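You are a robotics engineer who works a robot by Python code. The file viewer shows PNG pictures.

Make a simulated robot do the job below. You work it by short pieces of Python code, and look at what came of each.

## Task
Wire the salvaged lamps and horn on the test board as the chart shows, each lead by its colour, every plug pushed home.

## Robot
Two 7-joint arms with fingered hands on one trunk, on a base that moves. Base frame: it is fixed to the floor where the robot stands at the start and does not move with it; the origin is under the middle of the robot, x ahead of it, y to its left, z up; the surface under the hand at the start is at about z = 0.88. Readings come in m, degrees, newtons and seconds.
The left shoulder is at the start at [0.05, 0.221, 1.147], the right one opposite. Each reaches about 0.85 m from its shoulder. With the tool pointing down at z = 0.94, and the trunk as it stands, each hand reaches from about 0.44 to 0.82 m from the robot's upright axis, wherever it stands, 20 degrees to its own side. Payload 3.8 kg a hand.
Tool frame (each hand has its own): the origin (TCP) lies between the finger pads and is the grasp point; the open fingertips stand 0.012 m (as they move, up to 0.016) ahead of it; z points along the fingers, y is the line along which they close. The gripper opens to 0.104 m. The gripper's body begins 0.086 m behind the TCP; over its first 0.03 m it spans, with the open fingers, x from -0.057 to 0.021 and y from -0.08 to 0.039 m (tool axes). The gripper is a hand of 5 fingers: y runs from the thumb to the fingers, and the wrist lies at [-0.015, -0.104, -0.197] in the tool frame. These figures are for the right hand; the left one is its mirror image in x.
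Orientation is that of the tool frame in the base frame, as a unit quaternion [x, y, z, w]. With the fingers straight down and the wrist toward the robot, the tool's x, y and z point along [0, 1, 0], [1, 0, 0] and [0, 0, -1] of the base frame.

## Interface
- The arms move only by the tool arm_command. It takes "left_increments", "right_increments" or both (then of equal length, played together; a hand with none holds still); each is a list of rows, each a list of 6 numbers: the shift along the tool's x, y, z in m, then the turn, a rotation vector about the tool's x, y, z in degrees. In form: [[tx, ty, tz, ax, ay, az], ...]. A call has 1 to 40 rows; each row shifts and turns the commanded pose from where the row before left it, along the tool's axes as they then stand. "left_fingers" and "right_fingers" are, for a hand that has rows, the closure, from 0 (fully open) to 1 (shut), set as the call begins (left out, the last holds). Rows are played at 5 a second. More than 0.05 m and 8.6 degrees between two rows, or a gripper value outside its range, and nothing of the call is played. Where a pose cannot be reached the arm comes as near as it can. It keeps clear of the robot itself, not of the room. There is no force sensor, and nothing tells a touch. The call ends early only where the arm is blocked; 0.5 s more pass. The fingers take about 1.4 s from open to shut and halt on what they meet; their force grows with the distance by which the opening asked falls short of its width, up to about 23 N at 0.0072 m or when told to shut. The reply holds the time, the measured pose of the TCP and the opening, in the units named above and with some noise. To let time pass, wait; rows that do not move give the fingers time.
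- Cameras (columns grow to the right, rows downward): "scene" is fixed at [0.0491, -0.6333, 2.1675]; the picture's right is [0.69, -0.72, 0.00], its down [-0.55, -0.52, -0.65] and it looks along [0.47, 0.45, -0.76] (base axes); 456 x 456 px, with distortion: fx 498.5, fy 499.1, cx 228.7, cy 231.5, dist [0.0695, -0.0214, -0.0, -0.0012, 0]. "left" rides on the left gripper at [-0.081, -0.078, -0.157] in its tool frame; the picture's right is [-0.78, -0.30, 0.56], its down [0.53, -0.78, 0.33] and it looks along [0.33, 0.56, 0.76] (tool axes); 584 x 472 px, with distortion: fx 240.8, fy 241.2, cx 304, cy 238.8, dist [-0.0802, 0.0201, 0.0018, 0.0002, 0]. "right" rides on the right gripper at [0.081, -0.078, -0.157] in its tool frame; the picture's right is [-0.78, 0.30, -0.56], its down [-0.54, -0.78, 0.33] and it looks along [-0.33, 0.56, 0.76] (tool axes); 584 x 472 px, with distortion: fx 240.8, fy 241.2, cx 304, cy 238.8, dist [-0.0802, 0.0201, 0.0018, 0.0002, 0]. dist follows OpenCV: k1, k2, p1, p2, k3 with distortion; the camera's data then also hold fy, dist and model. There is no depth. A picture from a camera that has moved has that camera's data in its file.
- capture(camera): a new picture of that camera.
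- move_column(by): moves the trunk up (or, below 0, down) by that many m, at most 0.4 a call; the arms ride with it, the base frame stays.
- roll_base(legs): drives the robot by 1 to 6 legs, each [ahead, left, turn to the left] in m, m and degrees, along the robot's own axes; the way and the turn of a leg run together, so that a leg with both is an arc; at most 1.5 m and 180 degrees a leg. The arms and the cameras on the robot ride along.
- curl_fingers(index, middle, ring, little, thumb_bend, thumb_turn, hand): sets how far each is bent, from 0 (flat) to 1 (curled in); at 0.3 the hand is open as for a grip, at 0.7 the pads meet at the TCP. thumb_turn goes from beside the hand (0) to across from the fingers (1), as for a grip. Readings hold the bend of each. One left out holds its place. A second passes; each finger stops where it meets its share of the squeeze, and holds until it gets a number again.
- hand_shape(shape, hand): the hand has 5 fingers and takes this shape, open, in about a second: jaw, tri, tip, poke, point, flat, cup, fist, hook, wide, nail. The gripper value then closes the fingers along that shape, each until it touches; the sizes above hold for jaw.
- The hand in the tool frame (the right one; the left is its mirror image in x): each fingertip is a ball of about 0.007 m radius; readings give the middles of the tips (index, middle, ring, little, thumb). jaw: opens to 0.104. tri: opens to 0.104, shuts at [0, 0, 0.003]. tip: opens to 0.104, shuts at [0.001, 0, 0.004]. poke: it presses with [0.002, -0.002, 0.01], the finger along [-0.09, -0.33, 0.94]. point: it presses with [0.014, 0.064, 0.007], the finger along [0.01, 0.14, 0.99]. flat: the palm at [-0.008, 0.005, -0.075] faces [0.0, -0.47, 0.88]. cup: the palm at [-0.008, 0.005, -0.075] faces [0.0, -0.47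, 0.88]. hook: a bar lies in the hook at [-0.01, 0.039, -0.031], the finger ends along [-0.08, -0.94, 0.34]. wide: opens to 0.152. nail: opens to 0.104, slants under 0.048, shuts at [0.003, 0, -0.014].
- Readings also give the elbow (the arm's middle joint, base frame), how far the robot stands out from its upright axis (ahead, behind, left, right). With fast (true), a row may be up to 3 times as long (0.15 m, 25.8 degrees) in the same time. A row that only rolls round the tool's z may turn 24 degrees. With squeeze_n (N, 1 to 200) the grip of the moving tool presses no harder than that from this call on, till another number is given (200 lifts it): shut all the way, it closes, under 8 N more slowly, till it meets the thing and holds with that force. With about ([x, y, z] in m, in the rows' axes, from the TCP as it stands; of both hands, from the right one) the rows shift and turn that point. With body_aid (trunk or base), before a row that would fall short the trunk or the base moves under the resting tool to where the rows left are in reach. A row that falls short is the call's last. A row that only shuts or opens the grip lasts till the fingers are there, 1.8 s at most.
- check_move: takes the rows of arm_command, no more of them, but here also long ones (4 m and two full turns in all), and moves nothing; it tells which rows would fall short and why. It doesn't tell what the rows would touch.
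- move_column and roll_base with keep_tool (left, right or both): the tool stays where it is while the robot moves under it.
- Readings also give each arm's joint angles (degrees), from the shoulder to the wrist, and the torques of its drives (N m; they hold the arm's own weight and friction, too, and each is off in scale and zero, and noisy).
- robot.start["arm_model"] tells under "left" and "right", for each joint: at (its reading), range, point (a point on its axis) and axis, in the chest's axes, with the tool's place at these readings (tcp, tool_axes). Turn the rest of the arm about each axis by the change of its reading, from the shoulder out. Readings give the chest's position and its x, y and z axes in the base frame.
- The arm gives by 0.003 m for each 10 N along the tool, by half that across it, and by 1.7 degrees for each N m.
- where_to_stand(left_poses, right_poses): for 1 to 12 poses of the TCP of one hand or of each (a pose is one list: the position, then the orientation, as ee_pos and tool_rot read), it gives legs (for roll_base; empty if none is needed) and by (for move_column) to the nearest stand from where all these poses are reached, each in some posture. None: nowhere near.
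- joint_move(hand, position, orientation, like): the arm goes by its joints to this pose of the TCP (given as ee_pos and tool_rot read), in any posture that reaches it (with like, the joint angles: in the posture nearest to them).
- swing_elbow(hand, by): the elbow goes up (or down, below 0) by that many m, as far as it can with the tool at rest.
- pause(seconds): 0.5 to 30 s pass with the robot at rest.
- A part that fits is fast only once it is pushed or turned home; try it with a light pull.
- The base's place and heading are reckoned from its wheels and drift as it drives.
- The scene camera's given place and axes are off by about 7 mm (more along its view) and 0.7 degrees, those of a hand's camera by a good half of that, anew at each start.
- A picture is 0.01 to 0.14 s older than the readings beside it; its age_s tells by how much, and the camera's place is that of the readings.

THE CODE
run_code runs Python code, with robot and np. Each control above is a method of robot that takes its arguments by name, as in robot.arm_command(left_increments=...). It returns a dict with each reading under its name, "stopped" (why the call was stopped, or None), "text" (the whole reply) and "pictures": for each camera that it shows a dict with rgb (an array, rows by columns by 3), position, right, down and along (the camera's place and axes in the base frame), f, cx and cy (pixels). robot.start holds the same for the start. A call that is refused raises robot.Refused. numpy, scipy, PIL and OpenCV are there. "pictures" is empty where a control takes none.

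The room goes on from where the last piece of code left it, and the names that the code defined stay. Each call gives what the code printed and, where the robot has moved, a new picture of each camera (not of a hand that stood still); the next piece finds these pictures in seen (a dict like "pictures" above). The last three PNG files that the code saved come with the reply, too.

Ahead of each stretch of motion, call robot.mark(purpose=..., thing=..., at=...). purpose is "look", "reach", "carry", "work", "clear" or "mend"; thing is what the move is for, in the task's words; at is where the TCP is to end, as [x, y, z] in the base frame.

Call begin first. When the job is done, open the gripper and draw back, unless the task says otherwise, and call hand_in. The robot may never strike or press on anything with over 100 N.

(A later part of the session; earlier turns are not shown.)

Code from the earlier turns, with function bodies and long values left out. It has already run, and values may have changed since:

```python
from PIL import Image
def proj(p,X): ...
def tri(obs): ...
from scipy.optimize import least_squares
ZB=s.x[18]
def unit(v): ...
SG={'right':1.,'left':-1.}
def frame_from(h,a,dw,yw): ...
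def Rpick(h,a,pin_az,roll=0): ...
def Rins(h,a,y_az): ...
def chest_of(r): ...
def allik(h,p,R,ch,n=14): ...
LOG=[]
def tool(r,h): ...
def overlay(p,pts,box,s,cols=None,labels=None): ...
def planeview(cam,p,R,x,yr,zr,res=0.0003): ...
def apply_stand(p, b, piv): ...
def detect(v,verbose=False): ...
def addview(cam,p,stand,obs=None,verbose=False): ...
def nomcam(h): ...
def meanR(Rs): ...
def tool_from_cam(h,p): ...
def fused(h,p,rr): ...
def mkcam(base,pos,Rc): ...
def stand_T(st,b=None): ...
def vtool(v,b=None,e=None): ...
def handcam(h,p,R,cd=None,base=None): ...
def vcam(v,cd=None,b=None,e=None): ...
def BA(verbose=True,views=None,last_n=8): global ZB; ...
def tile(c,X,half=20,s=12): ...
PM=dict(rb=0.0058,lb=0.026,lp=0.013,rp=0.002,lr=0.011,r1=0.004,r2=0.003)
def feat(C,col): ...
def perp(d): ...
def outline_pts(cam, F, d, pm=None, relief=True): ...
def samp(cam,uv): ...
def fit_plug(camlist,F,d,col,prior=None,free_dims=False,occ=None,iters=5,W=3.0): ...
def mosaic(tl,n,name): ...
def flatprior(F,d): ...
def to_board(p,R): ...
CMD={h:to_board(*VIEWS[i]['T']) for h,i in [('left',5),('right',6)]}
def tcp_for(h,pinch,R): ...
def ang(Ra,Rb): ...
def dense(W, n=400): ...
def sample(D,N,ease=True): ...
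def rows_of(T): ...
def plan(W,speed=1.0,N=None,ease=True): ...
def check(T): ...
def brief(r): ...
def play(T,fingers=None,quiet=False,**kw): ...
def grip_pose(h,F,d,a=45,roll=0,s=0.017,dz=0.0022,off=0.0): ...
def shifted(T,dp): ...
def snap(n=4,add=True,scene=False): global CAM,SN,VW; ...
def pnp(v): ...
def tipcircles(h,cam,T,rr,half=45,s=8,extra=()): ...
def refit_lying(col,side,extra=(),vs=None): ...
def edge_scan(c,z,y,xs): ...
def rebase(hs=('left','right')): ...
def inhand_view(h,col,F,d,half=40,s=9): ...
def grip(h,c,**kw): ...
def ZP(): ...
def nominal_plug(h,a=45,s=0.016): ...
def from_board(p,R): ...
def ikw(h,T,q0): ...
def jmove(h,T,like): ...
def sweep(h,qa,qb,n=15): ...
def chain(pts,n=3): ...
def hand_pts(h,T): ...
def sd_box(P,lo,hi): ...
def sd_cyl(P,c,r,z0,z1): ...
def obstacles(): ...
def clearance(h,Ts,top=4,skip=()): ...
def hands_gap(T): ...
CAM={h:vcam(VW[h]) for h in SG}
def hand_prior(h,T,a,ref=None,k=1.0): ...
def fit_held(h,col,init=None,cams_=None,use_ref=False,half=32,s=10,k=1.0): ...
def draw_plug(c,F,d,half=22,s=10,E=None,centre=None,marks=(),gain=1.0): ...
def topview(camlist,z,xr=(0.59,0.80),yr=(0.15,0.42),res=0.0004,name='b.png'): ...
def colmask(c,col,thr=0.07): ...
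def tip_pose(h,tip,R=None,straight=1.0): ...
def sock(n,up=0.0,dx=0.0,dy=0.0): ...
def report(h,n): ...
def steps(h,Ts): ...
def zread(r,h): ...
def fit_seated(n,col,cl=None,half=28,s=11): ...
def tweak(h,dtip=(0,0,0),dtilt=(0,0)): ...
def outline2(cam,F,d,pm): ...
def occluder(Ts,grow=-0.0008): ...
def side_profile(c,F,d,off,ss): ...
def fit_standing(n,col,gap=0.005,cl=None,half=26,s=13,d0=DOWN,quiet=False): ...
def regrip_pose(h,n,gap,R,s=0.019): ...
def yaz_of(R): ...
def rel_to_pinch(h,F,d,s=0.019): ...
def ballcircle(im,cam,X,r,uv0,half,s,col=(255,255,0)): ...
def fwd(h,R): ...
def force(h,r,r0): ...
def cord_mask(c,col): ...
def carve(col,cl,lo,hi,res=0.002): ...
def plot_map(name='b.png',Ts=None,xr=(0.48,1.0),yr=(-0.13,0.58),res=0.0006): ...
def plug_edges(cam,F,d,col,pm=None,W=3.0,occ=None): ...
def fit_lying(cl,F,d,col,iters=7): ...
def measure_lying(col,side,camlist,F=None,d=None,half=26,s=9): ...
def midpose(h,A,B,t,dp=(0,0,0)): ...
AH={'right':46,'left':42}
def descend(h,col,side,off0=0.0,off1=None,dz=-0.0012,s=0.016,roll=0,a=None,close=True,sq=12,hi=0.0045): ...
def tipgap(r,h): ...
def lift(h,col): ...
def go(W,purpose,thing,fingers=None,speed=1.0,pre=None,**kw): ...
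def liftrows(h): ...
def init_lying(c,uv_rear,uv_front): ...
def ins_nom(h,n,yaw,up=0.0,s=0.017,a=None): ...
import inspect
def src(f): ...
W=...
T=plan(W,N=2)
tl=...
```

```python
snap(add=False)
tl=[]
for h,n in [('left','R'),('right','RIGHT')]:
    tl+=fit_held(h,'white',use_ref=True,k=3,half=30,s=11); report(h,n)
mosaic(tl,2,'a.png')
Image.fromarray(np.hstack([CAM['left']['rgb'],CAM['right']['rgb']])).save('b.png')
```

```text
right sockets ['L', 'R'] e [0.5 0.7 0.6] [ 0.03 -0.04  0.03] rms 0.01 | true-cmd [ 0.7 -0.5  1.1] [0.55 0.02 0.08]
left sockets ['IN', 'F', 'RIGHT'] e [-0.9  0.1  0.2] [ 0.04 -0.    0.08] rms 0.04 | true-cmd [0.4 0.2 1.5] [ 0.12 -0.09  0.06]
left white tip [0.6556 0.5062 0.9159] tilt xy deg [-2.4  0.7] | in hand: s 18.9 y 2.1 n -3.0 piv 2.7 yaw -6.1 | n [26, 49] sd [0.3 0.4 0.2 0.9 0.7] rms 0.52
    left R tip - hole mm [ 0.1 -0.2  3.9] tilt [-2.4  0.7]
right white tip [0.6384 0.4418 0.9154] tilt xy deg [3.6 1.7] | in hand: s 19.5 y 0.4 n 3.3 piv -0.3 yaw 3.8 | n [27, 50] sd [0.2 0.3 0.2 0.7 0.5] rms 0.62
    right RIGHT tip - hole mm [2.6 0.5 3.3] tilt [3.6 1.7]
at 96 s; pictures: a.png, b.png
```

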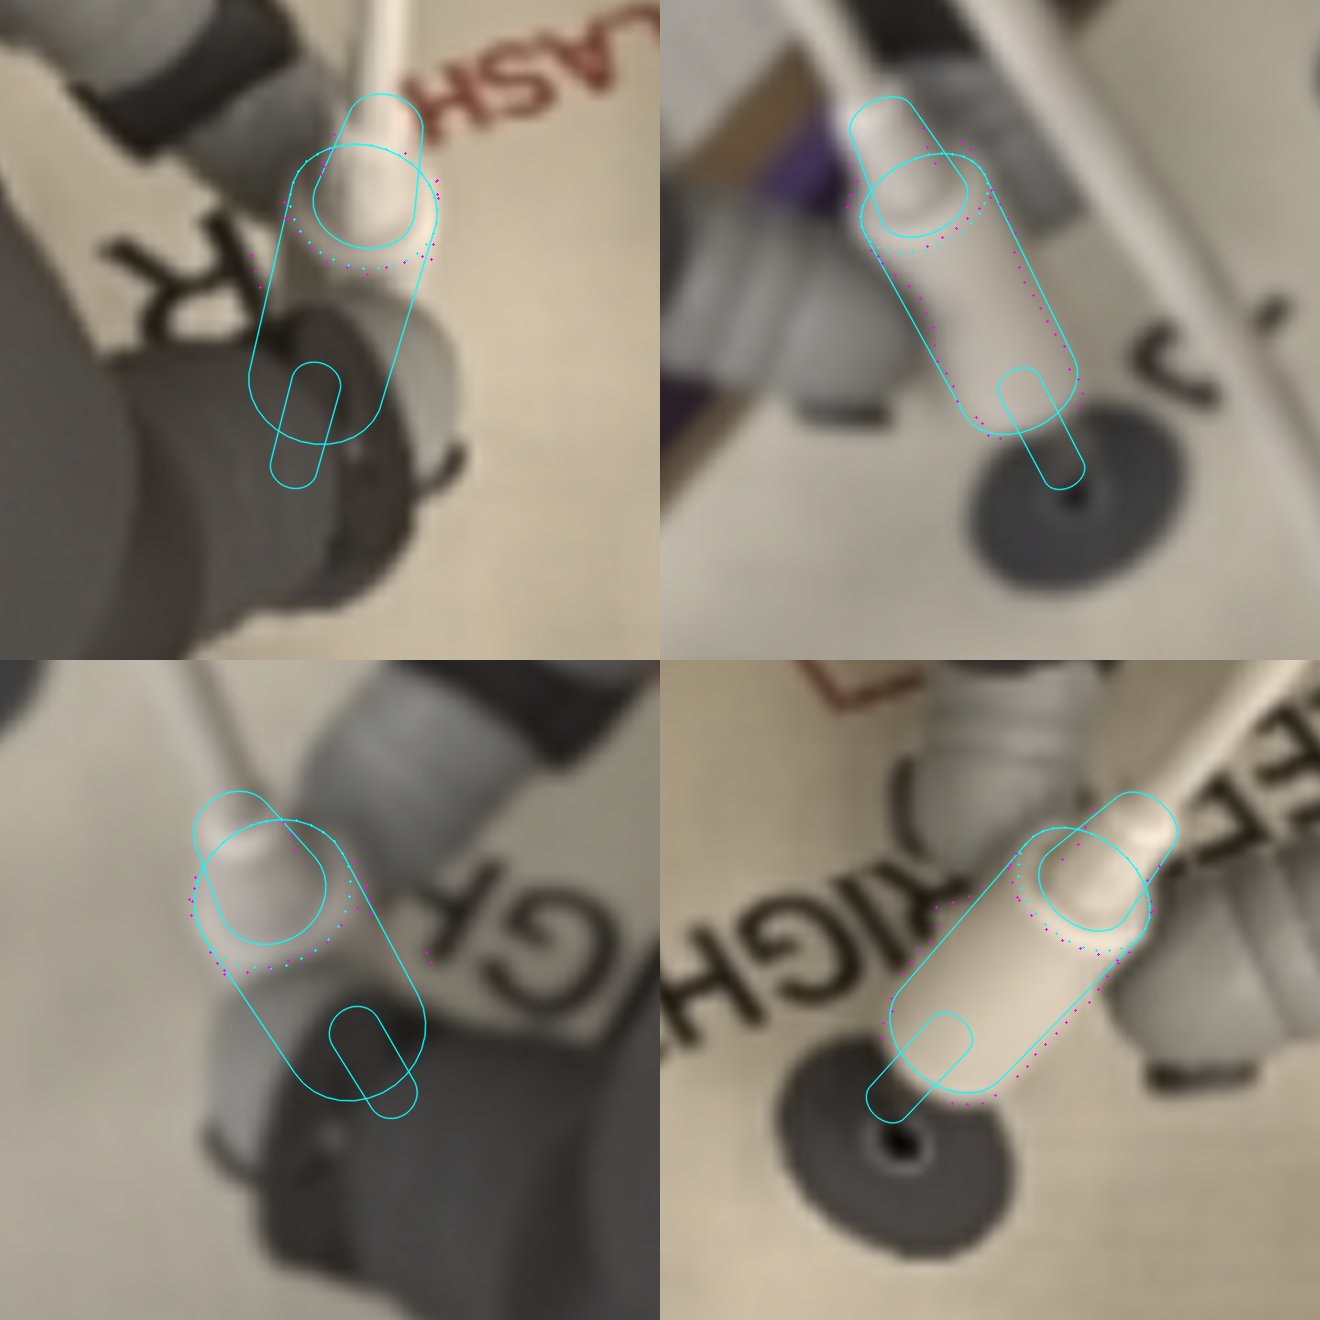

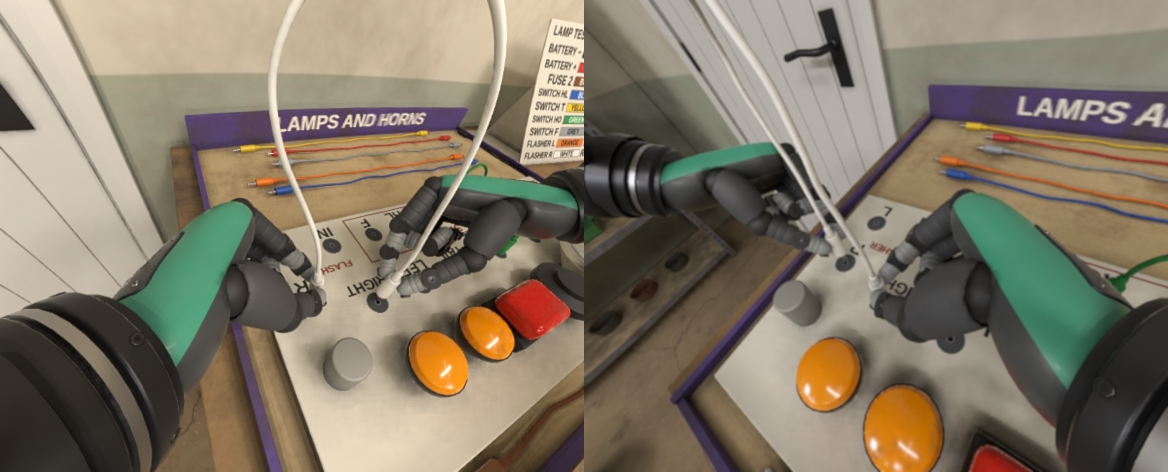

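```python
import time
for i in range(3):
    time.sleep(0.7); snap(add=False)
    tl=[]
    for h,n in [('left','R'),('right','RIGHT')]:
        tl+=fit_held(h,'white',use_ref=True,k=3,half=30,s=11); report(h,n)
mosaic(tl,2,'a.png')
```

```text
right sockets ['L', 'R'] e [0.5 0.7 0.6] [ 0.03 -0.04  0.03] rms 0.01 | true-cmd [ 0.7 -0.5  1.1] [0.55 0.02 0.08]
left sockets ['IN', 'F', 'RIGHT'] e [-0.9  0.1  0.2] [ 0.04 -0.01  0.08] rms 0.04 | true-cmd [0.4 0.2 1.4] [ 0.12 -0.09  0.06]
left white tip [0.6556 0.5063 0.9158] tilt xy deg [-2.5  1. ] | in hand: s 19.0 y 2.1 n -3.0 piv 2.9 yaw -6.3 | n [26, 49] sd [0.3 0.4 0.3 0.9 0.7] rms 0.54
    left R tip - hole mm [-0.  -0.   3.8] tilt [-2.5  1. ]
right white tip [0.6384 0.4418 0.9154] tilt xy deg [3.6 1.7] | in hand: s 19.4 y 0.4 n 3.3 piv -0.4 yaw 3.8 | n [27, 50] sd [0.2 0.3 0.2 0.8 0.5] rms 0.63
    right RIGHT tip - hole mm [2.6 0.4 3.3] tilt [3.6 1.7]
right sockets ['L', 'R'] e [0.5 0.7 0.6] [ 0.03 -0.04  0.03] rms 0.01 | true-cmd [ 0.7 -0.5  1.1] [0.55 0.02 0.08]
left sockets ['IN', 'F', 'RIGHT'] e [-0.9  0.1  0.2] [ 0.04 -0.    0.08] rms 0.04 | true-cmd [0.4 0.2 1.4] [ 0.12 -0.09  0.06]
left white tip [0.6557 0.5063 0.916 ] tilt xy deg [-2.3  0.8] | in hand: s 18.9 y 2.1 n -3.0 piv 2.8 yaw -6.1 | n [26, 48] sd [0.3 0.4 0.2 1.  0.7] rms 0.55
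    left R tip - hole mm [ 0.1 -0.1  3.9] tilt [-2.3  0.8]
right white tip [0.6381 0.4422 0.9154] tilt xy deg [3.2 2.3] | in hand: s 19.4 y 0.4 n 3.3 piv 0.4 yaw 3.6 | n [22, 50] sd [0.2 0.3 0.2 0.7 0.5] rms 0.49
    right RIGHT tip - hole mm [2.4 0.9 3.3] tilt [3.2 2.3]
right sockets ['L', 'R'] e [0.5 0.6 0.7] [ 0.03 -0.04  0.02] rms 0.01 | true-cmd [ 0.7 -0.5  1.1] [0.55 0.02 0.08]
left sockets ['IN', 'F', 'RIGHT'] e [-0.9  0.1  0.2] [ 0.04 -0.    0.08] rms 0.04 | true-cmd [0.4 0.2 1.5] [ 0.12 -0.08  0.06]
left white tip [0.6557 0.5064 0.916 ] tilt xy deg [-2.3  0.9] | in hand: s 18.9 y 2.1 n -2.9 piv 2.9 yaw -6.1 | n [26, 48] sd [0.3 0.4 0.2 0.9 0.7] rms 0.52
    left R tip - hole mm [0.1 0.  3.9] tilt [-2.3  0.9]
right white tip [0.6383 0.4418 0.9154] tilt xy deg [3.6 1.7] | in hand: s 19.5 y 0.4 n 3.3 piv -0.3 yaw 3.8 | n [27, 50] sd [0.2 0.3 0.2 0.8 0.5] rms 0.62
    right RIGHT tip - hole mm [2.6 0.5 3.3] tilt [3.6 1.7]
at 96 s; pictures: a.png
```

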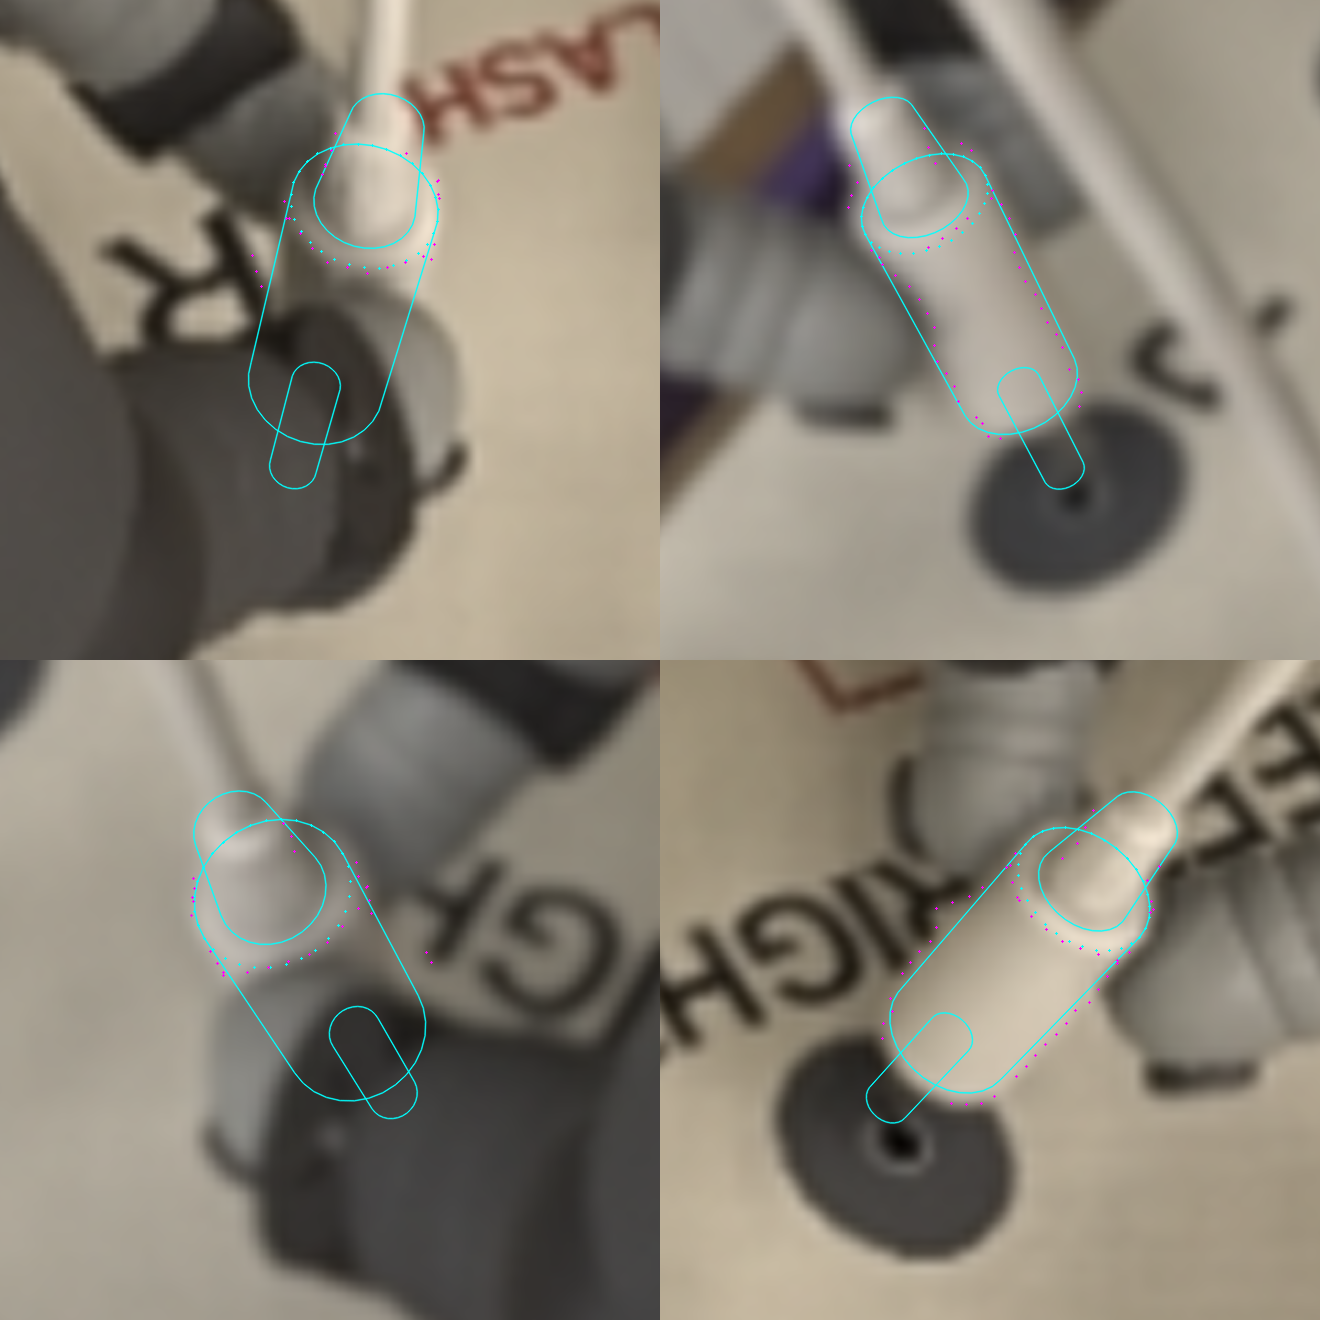

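```python
rebase(); RF={h:LOG[-1] for h in SG}
A=tip_pose('left',sock('R',0.001),straight=0.3)
L=[A,shifted(A,[0,0,-0.003]),shifted(A,[0,0,-0.0065]),shifted(A,[0,0,-0.0095])]
B=tip_pose('right',sock('RIGHT',0.0012),straight=0.3)
T={'left':[CMD['left']]+L,'right':sample(dense([CMD['right'],B]),2)+[B,B]}
robot.mark(purpose='work',thing='white lead plugs into R and RIGHT',at=[float(x) for x in from_board(*L[-1])[0]])
r=play(T); print('force L',force('left',r,RF['left'])); snap()
tl=[]
for h,n in [('left','R'),('right','RIGHT')]:
    tl+=fit_held(h,'white',use_ref=True,k=3,half=30,s=11); report(h,n)
mosaic(tl,2,'a.png')
```

```text
t 97.5 stopped None chest [0.2061, 0.2451, 1.0645]
right pos [0.6364 0.4351 0.9495] err mm [-1.4  0.7  0. ] deg 0.48 open 0.0091 q [107, 25, -89, 110, -121, 42, -77] elbow [0.52, -0.07, 1.07] tips [0.0006, 0.01, 0.003] [0.0005, -0.0103, 0.0035]
left pos [0.6558 0.5096 0.9385] err mm [-0.8 -2.9 -0.9] deg 0.23 open 0.0003 q [86, 96, -71, 118, 126, -38, 14] elbow [0.24, 0.76, 1.06] tips [-0.002, 0.0044, 0.0037] [-0.0003, -0.0063, 0.0019]
force L (array([-1.3,  0.2,  0.7]), array([ 0.6,  0.2, -0.4,  0.3, -0.1,  0.2,  0. ]))
right sockets ['L'] e [ 0.6 -0.1  0.3] [ 0.01 -0.02 -0.02] rms 0.01 | true-cmd [-0.7  0.1 -0.1] [-0.39 -0.12  0.01]
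left sockets ['IN', 'F'] e [ 0.4  0.2 -0.1] [-0.01 -0.    0.05] rms 0.02 | true-cmd [ 0.  -1.7 -1. ] [ 0.19  0.1  -0.02]
left white tip [0.6529 0.4956 0.9029] tilt xy deg [-12.3 -14.5] | in hand: s 20.6 y 5.2 n -3.3 piv -13.4 yaw -15.1 | n [17, 40] sd [0.2 0.2 0.2 0.9 0.7] rms 0.6
    left R tip - hole mm [ -2.7 -10.8  -9.2] tilt [-12.3 -14.5]
right white tip [0.6347 0.4421 0.9127] tilt xy deg [1.5 1.4] | in hand: s 19.9 y 0.7 n 3.8 piv 0.6 yaw 2.9 | n [23, 48] sd [0.1 0.3 0.2 0.6 0.4] rms 0.33
    right RIGHT tip - hole mm [-1.1  0.7  0.6] tilt [1.5 1.4]
at 98 s; pictures: scene, left, a.png
```

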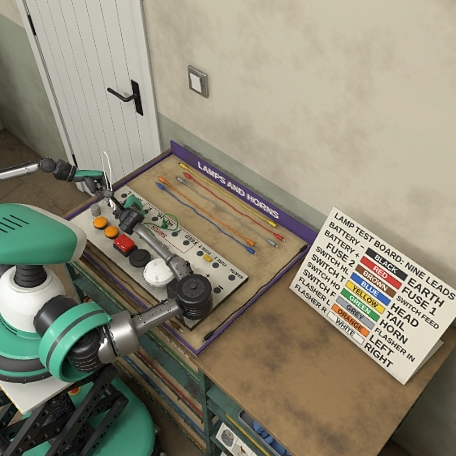

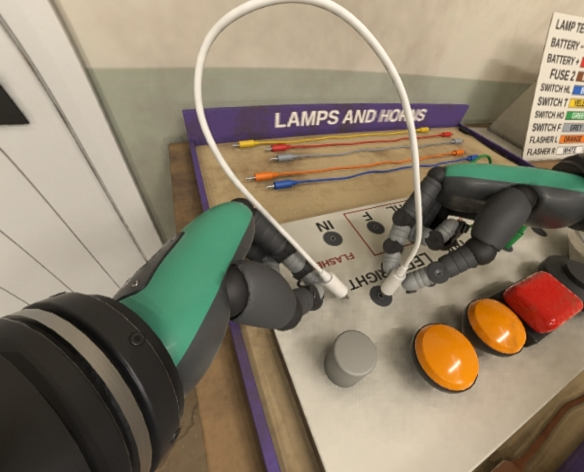

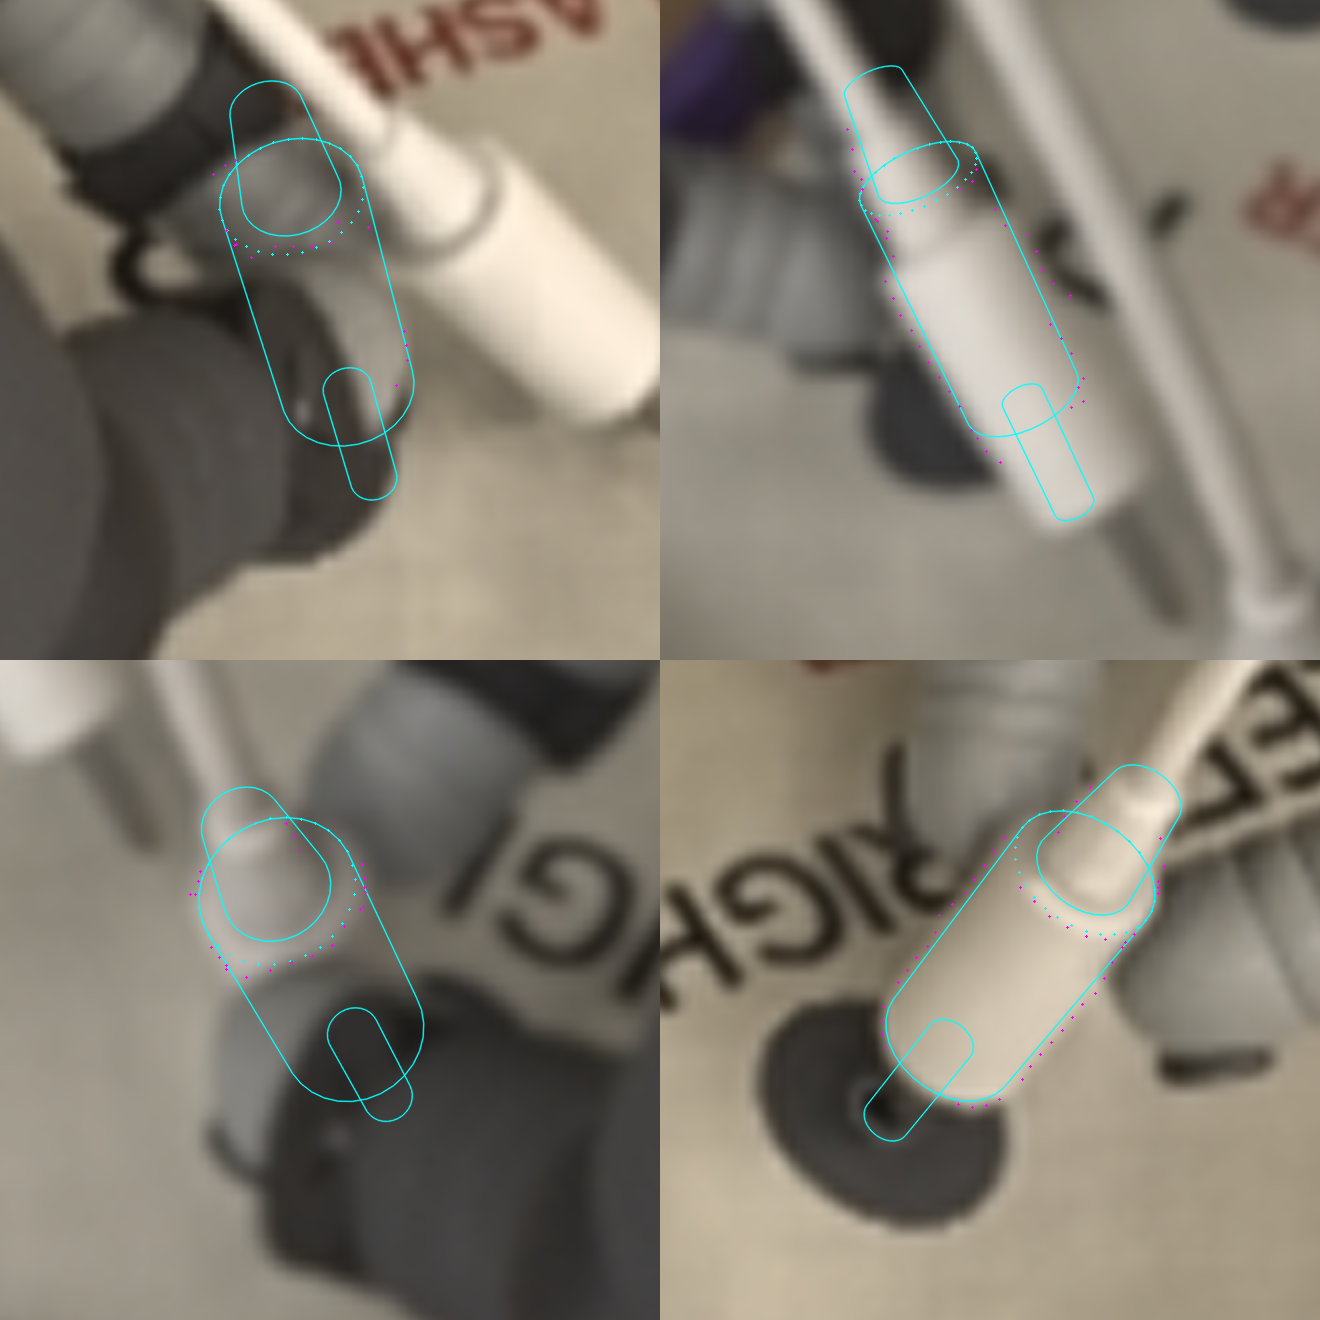

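```python
snap(add=False,scene=True)
cl,cr=CAM['left'],CAM['right']
X=np.array([0.65,0.485,ZB+0.015])
Image.fromarray(np.hstack([tile(cl,X,55,6),tile(cr,X,55,6)])).save('a.png')
print(proj(cl,X),proj(cr,X))
Image.fromarray(np.hstack([CAM['left']['rgb'],CAM['right']['rgb']])).save('b.png')
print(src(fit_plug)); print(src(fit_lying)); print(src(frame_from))
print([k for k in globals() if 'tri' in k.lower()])
```

```text
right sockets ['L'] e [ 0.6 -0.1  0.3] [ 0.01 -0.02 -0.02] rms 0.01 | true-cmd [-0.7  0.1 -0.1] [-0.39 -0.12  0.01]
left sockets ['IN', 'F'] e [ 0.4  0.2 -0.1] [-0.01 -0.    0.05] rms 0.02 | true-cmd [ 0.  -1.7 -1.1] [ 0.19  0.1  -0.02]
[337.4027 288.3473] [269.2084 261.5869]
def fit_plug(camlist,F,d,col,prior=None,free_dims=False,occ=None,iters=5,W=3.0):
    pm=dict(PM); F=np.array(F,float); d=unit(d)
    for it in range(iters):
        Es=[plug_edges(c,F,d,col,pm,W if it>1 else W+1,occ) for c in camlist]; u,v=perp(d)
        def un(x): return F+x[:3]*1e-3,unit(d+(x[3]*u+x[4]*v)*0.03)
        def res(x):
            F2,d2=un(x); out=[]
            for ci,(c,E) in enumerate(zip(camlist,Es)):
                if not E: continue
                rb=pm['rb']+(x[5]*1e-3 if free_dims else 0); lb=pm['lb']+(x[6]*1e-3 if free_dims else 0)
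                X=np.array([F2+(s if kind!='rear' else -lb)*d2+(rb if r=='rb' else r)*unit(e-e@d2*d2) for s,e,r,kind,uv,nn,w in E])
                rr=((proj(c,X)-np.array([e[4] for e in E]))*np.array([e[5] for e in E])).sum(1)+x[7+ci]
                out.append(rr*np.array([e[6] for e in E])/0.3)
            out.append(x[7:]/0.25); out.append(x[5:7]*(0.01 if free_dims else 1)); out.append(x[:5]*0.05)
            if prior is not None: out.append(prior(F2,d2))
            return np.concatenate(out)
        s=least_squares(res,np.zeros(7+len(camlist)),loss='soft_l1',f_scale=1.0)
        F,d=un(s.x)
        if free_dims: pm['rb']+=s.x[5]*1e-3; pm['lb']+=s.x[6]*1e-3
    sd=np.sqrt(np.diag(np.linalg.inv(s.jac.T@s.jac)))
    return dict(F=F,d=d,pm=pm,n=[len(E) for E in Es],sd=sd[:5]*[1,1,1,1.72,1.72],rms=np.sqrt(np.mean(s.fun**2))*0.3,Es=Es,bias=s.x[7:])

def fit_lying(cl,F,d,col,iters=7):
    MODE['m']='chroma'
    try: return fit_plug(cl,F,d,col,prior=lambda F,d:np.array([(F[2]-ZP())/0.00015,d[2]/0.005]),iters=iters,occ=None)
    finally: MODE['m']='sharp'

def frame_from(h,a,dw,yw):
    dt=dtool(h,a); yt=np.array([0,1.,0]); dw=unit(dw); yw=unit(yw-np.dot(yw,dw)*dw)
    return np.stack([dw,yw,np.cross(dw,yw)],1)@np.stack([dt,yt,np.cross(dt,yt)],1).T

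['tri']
at 98 s; pictures: a.png, b.png
```

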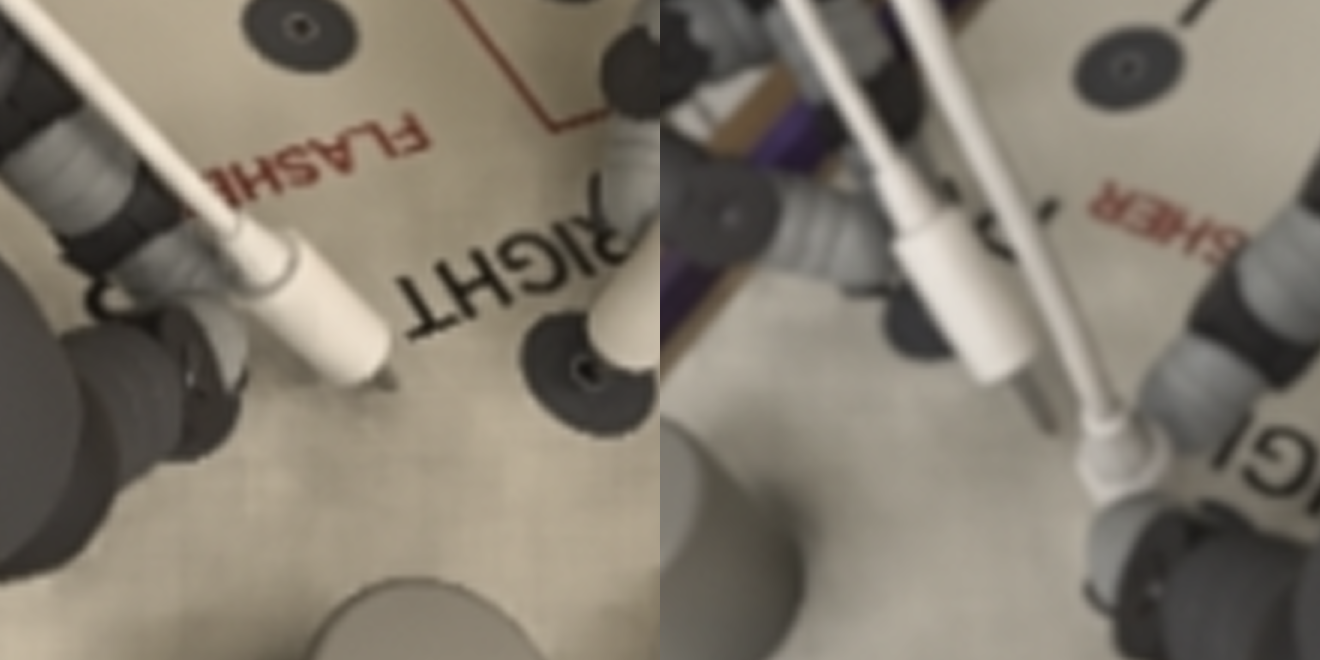

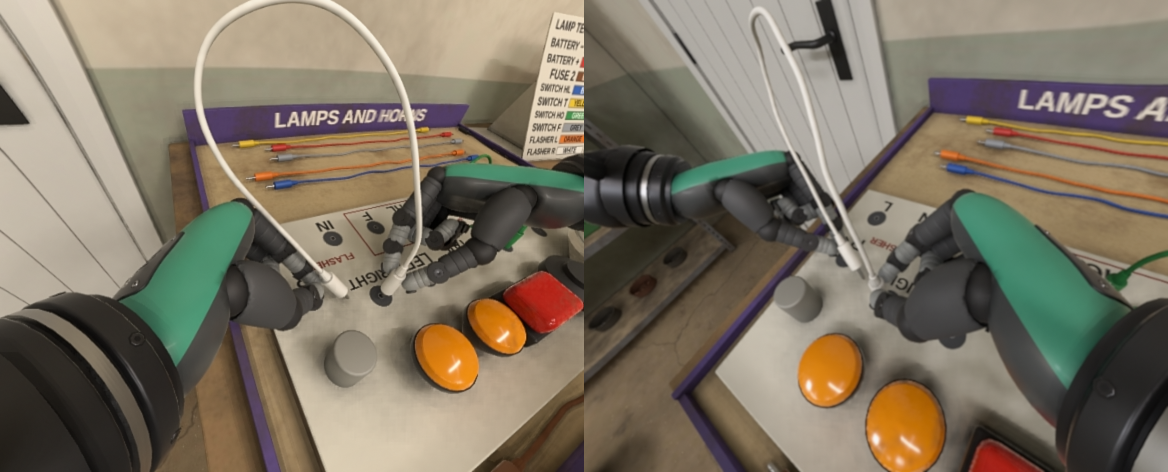

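```python
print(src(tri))
def tuv(c,X,half,s,px): return proj(c,X)-half+np.array(px,float)/s
def tri2(pairs):
    def res(X): return np.concatenate([proj(c,X)-uv for c,uv in pairs])
    s=least_squares(res,[0.65,0.4,0.93]); return s.x,np.abs(s.fun).max()
tip,e1=tri2([(cl,tuv(cl,X,55,6,(393,385))),(cr,tuv(cr,X,55,6,(1052-660,428)))])
rel,e2=tri2([(cl,tuv(cl,X,55,6,(232,228))),(cr,tuv(cr,X,55,6,(892-660,178)))])
print(tip,e1,rel,e2,np.linalg.norm(tip-rel)); d=unit(tip-rel); F=tip-d*PM['lp']; print(d)
f=fit_plug([cl,cr],F,d,'white',occ=occluder({g:vtool(VW[g]) for g in SG}),iters=7,W=2.5)
F,d=f['F'],f['d']; print(F,d,F+d*PM['lp'],f['sd'],f['rms'],np.degrees(np.arccos(-d[2])))
mosaic([draw_plug(c,F,d,35,9,E) for c,E in zip([cl,cr],f['Es'])],2,'a.png')
p,R=vtool(VW['left']); print('tips',[(p+R@np.array(t)).round(4) for t in LOG[-1]['left_fingertips']]); print(R.round(2))
LEAN=(F,d)
```

```text
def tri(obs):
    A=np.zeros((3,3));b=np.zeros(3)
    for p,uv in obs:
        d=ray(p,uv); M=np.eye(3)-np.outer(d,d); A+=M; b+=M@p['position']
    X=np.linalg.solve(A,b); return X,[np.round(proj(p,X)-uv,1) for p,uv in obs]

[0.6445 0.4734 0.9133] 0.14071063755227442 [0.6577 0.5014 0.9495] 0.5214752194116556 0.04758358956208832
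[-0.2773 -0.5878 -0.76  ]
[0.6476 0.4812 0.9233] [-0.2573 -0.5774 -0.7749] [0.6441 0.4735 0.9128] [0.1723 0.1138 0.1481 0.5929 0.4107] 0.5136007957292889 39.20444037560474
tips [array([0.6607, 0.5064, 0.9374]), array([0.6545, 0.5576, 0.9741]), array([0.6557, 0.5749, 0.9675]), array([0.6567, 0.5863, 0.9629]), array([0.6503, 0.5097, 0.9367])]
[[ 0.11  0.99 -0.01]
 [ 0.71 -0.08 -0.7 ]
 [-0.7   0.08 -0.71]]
at 98 s; pictures: a.png
```

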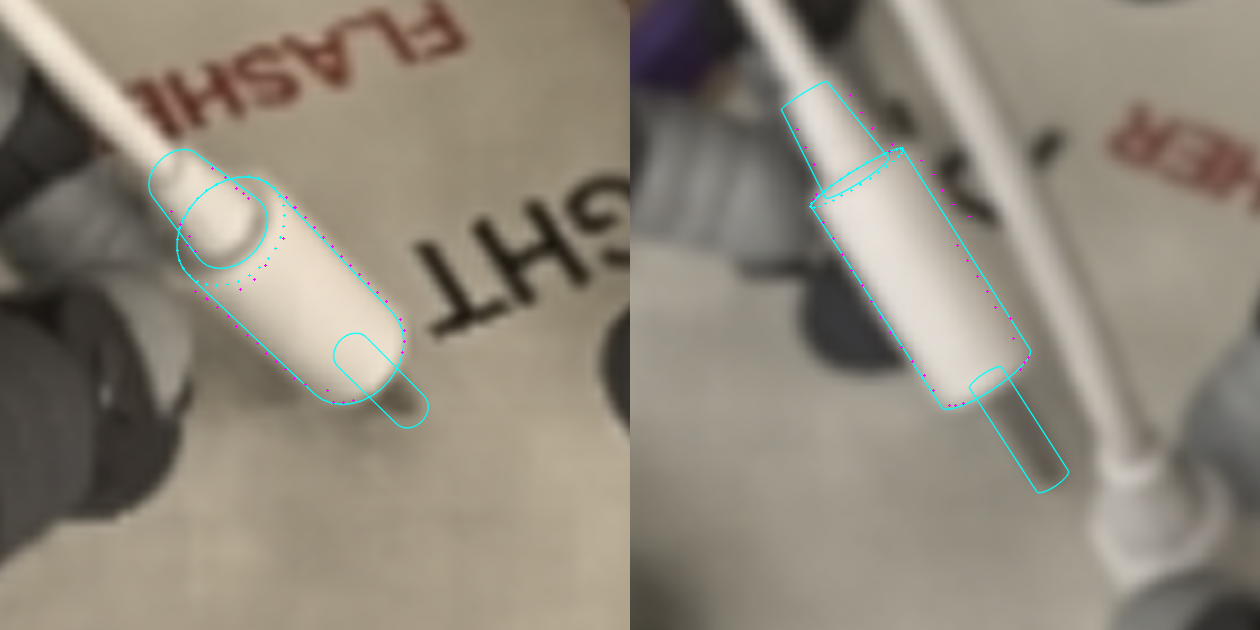

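```python
rebase(['right']); RF['right']=LOG[-1]
A=shifted(CMD['right'],[0.0008,-0.0005,0])
T={'left':[CMD['left']]*4,'right':[CMD['right'],A,shifted(A,[0,0,-0.0015]),shifted(A,[0,0,-0.0032])]}
robot.mark(purpose='mend',thing='white lead: free left plug, right plug into RIGHT',at=[float(x) for x in from_board(*T['right'][-1])[0]])
r=play(T,{'left':0.78}); print('force R',force('right',r,RF['right'])); snap()
cl,cr=CAM['left'],CAM['right']
tl=fit_held('right','white',use_ref=True,k=3,half=30,s=11); report('right','RIGHT')
f=fit_plug([cl,cr],*LEAN,'white',occ=occluder({g:vtool(VW[g]) for g in SG}),iters=7,W=2.5)
F,d=f['F'],f['d']; print(F,d,F+d*PM['lp'],f['sd'],f['rms'],np.degrees(np.arccos(-d[2])))
tl+=[draw_plug(c,F,d,30,11,E) for c,E in zip([cl,cr],f['Es'])]
mosaic(tl,2,'a.png')
```

```text
t 99.2 stopped None chest [0.2062, 0.2451, 1.0645]
right pos [0.6375 0.4353 0.9465] err mm [-0.4  1.3  0.4] deg 0.12 open 0.0092 q [106, 25, -89, 110, -121, 42, -77] elbow [0.52, -0.07, 1.07] tips [0.0006, 0.01, 0.003] [0.0005, -0.0103, 0.0035]
left pos [0.656  0.5097 0.9386] err mm [-0.6 -2.8 -0.8] deg 0.25 open 0.0234 q [86, 96, -71, 118, 126, -38, 14] elbow [0.24, 0.76, 1.06] tips [0.0, 0.0178, 0.0043] [-0.0002, -0.0196, 0.0031]
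force R (array([ 0.5,  1.6, -1.3]), array([ 0. , -0.1,  0.1, -0.1,  0.1,  0.1, -0. ]))
right sockets ['L'] e [ 0.8 -0.7  0.1] [-0.01 -0.01 -0.04] rms 0.01 | true-cmd [-0.4  0.1  0.3] [ 0.06  0.08 -0.13]
left sockets ['IN', 'F'] e [ 0.3  0.2 -0.1] [-0.03 -0.    0.08] rms 0.03 | true-cmd [ 0.1 -1.6 -0.9] [0.2  0.06 0.02]
right white tip [0.636  0.4413 0.9099] tilt xy deg [3.4 0.7] | in hand: s 19.7 y 0.6 n 3.8 piv -0.7 yaw 4.5 | n [25, 51] sd [0.1 0.3 0.2 0.6 0.4] rms 0.38
    right RIGHT tip - hole mm [ 0.3 -0.1 -2.2] tilt [3.4 0.7]
[0.6491 0.482  0.9223] [-0.22   -0.6165 -0.756 ] [0.6461 0.4736 0.9121] [0.2897 0.1605 0.2326 1.0123 0.3911] 0.4409483434454097 40.8858394896296
at 99 s; pictures: scene, left, a.png
```

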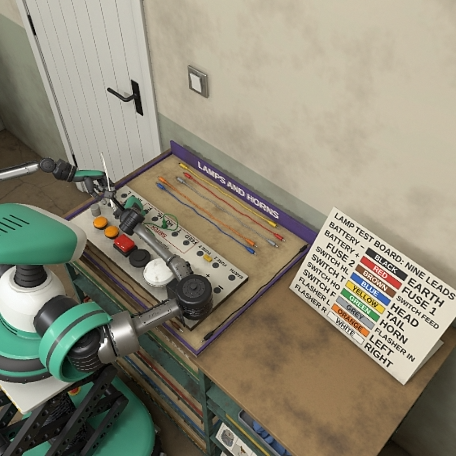

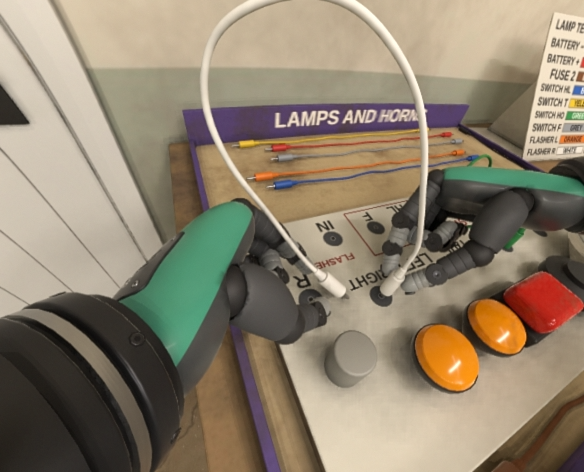

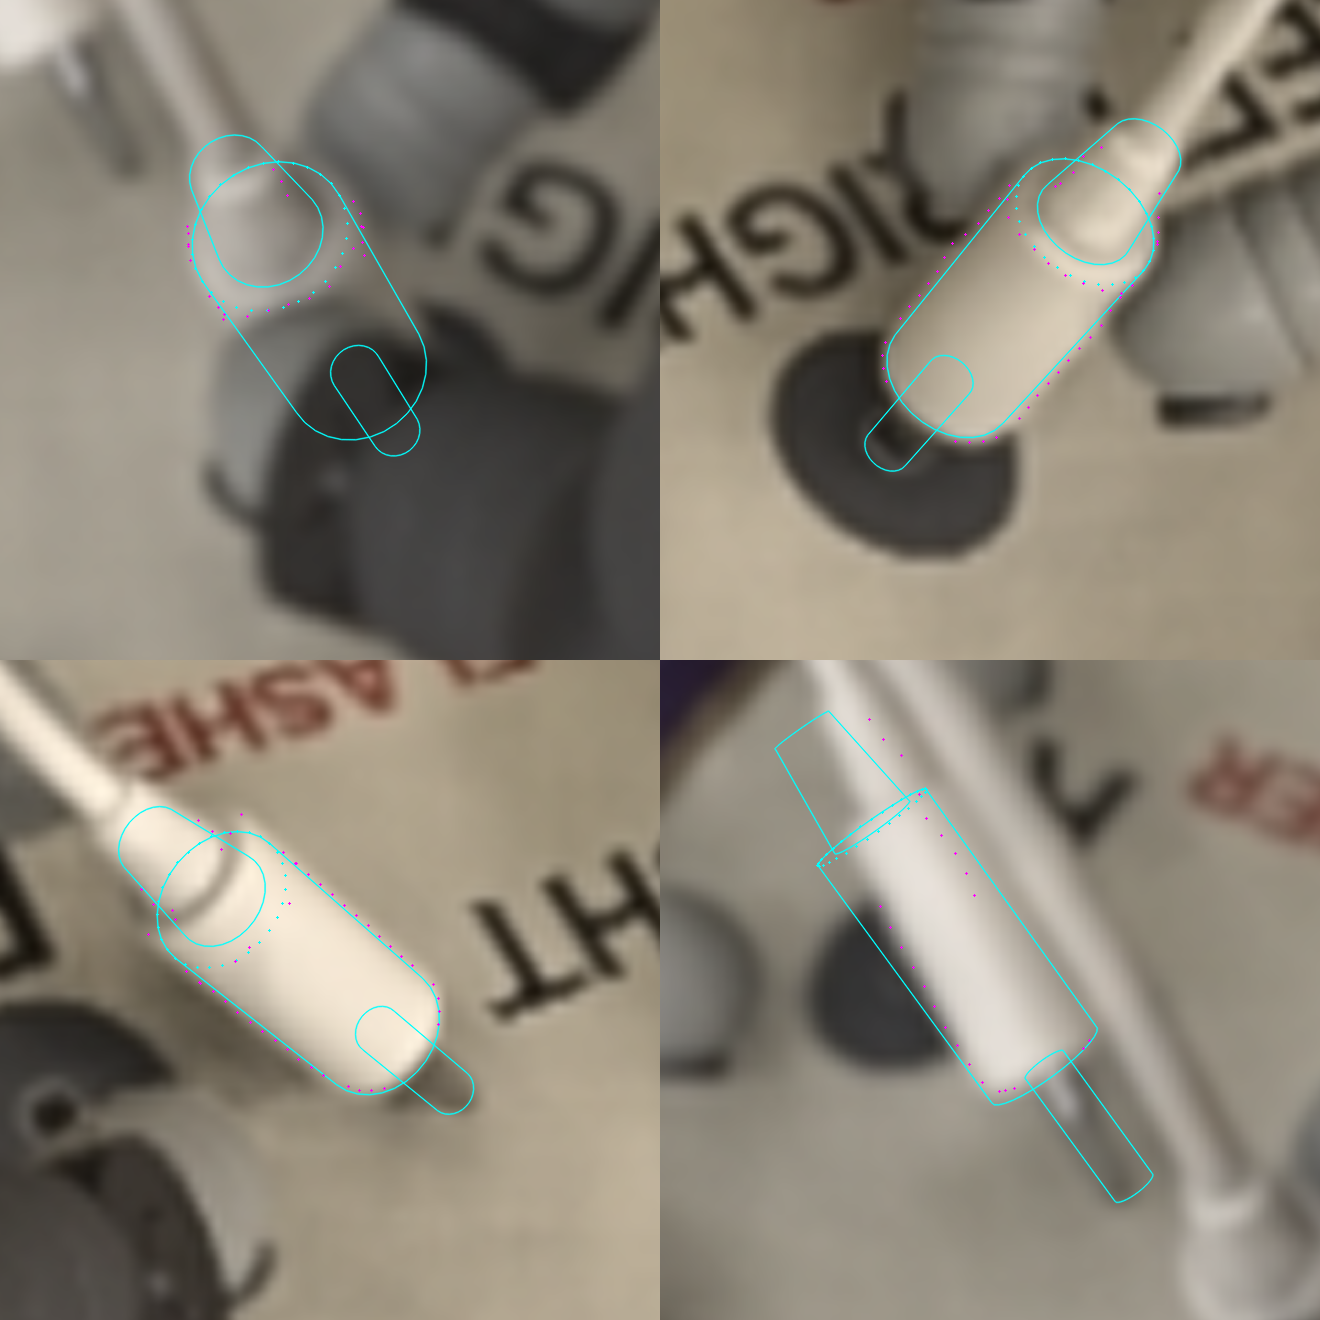

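```python
snap(add=False); cl,cr=CAM['left'],CAM['right']
X=np.array([0.65,0.485,ZB+0.015])
Image.fromarray(np.hstack([tile(cl,X,55,6),tile(cr,X,55,6)])).save('b.png')
tip=np.array([0.644,0.4735,0.9128]); d=unit([-0.33,-0.60,-0.73])
f=fit_plug([cl,cr],tip-d*PM['lp'],d,'white',prior=lambda F,d:(F+d*PM['lp']-tip)/0.0007,occ=occluder({g:vtool(VW[g]) for g in SG}),iters=7,W=2.5)
F,d=f['F'],f['d']; print(F,d,F+d*PM['lp'],f['sd'],f['rms'],np.degrees(np.arccos(-d[2])),np.degrees(np.arctan2(d[1],d[0])))
mosaic([draw_plug(c,F,d,30,11,E) for c,E in zip([cl,cr],f['Es'])],2,'a.png'); LEAN=(F,d)
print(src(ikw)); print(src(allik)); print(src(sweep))
```

```text
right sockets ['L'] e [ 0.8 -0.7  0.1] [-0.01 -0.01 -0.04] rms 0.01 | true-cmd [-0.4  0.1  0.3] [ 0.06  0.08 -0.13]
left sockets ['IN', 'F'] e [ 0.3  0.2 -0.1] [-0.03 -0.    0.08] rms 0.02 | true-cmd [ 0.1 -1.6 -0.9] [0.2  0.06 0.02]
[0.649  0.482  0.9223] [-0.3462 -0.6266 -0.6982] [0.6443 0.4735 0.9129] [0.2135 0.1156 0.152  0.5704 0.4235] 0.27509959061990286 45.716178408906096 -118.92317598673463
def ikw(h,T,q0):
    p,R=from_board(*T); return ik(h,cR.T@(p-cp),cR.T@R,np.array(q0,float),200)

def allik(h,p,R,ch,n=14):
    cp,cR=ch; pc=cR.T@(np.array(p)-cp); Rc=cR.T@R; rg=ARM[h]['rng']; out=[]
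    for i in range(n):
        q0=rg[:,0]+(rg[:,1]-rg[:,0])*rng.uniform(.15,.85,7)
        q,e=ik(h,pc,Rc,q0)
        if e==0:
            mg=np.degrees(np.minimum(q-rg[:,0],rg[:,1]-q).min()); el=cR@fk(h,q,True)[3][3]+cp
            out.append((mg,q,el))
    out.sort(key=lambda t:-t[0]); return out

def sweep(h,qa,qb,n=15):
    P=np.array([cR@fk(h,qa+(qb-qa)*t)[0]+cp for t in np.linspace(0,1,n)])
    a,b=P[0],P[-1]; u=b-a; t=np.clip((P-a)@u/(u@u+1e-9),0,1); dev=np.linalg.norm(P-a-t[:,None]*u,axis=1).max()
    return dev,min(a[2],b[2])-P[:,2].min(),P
at 99 s; pictures: b.png, a.png
```

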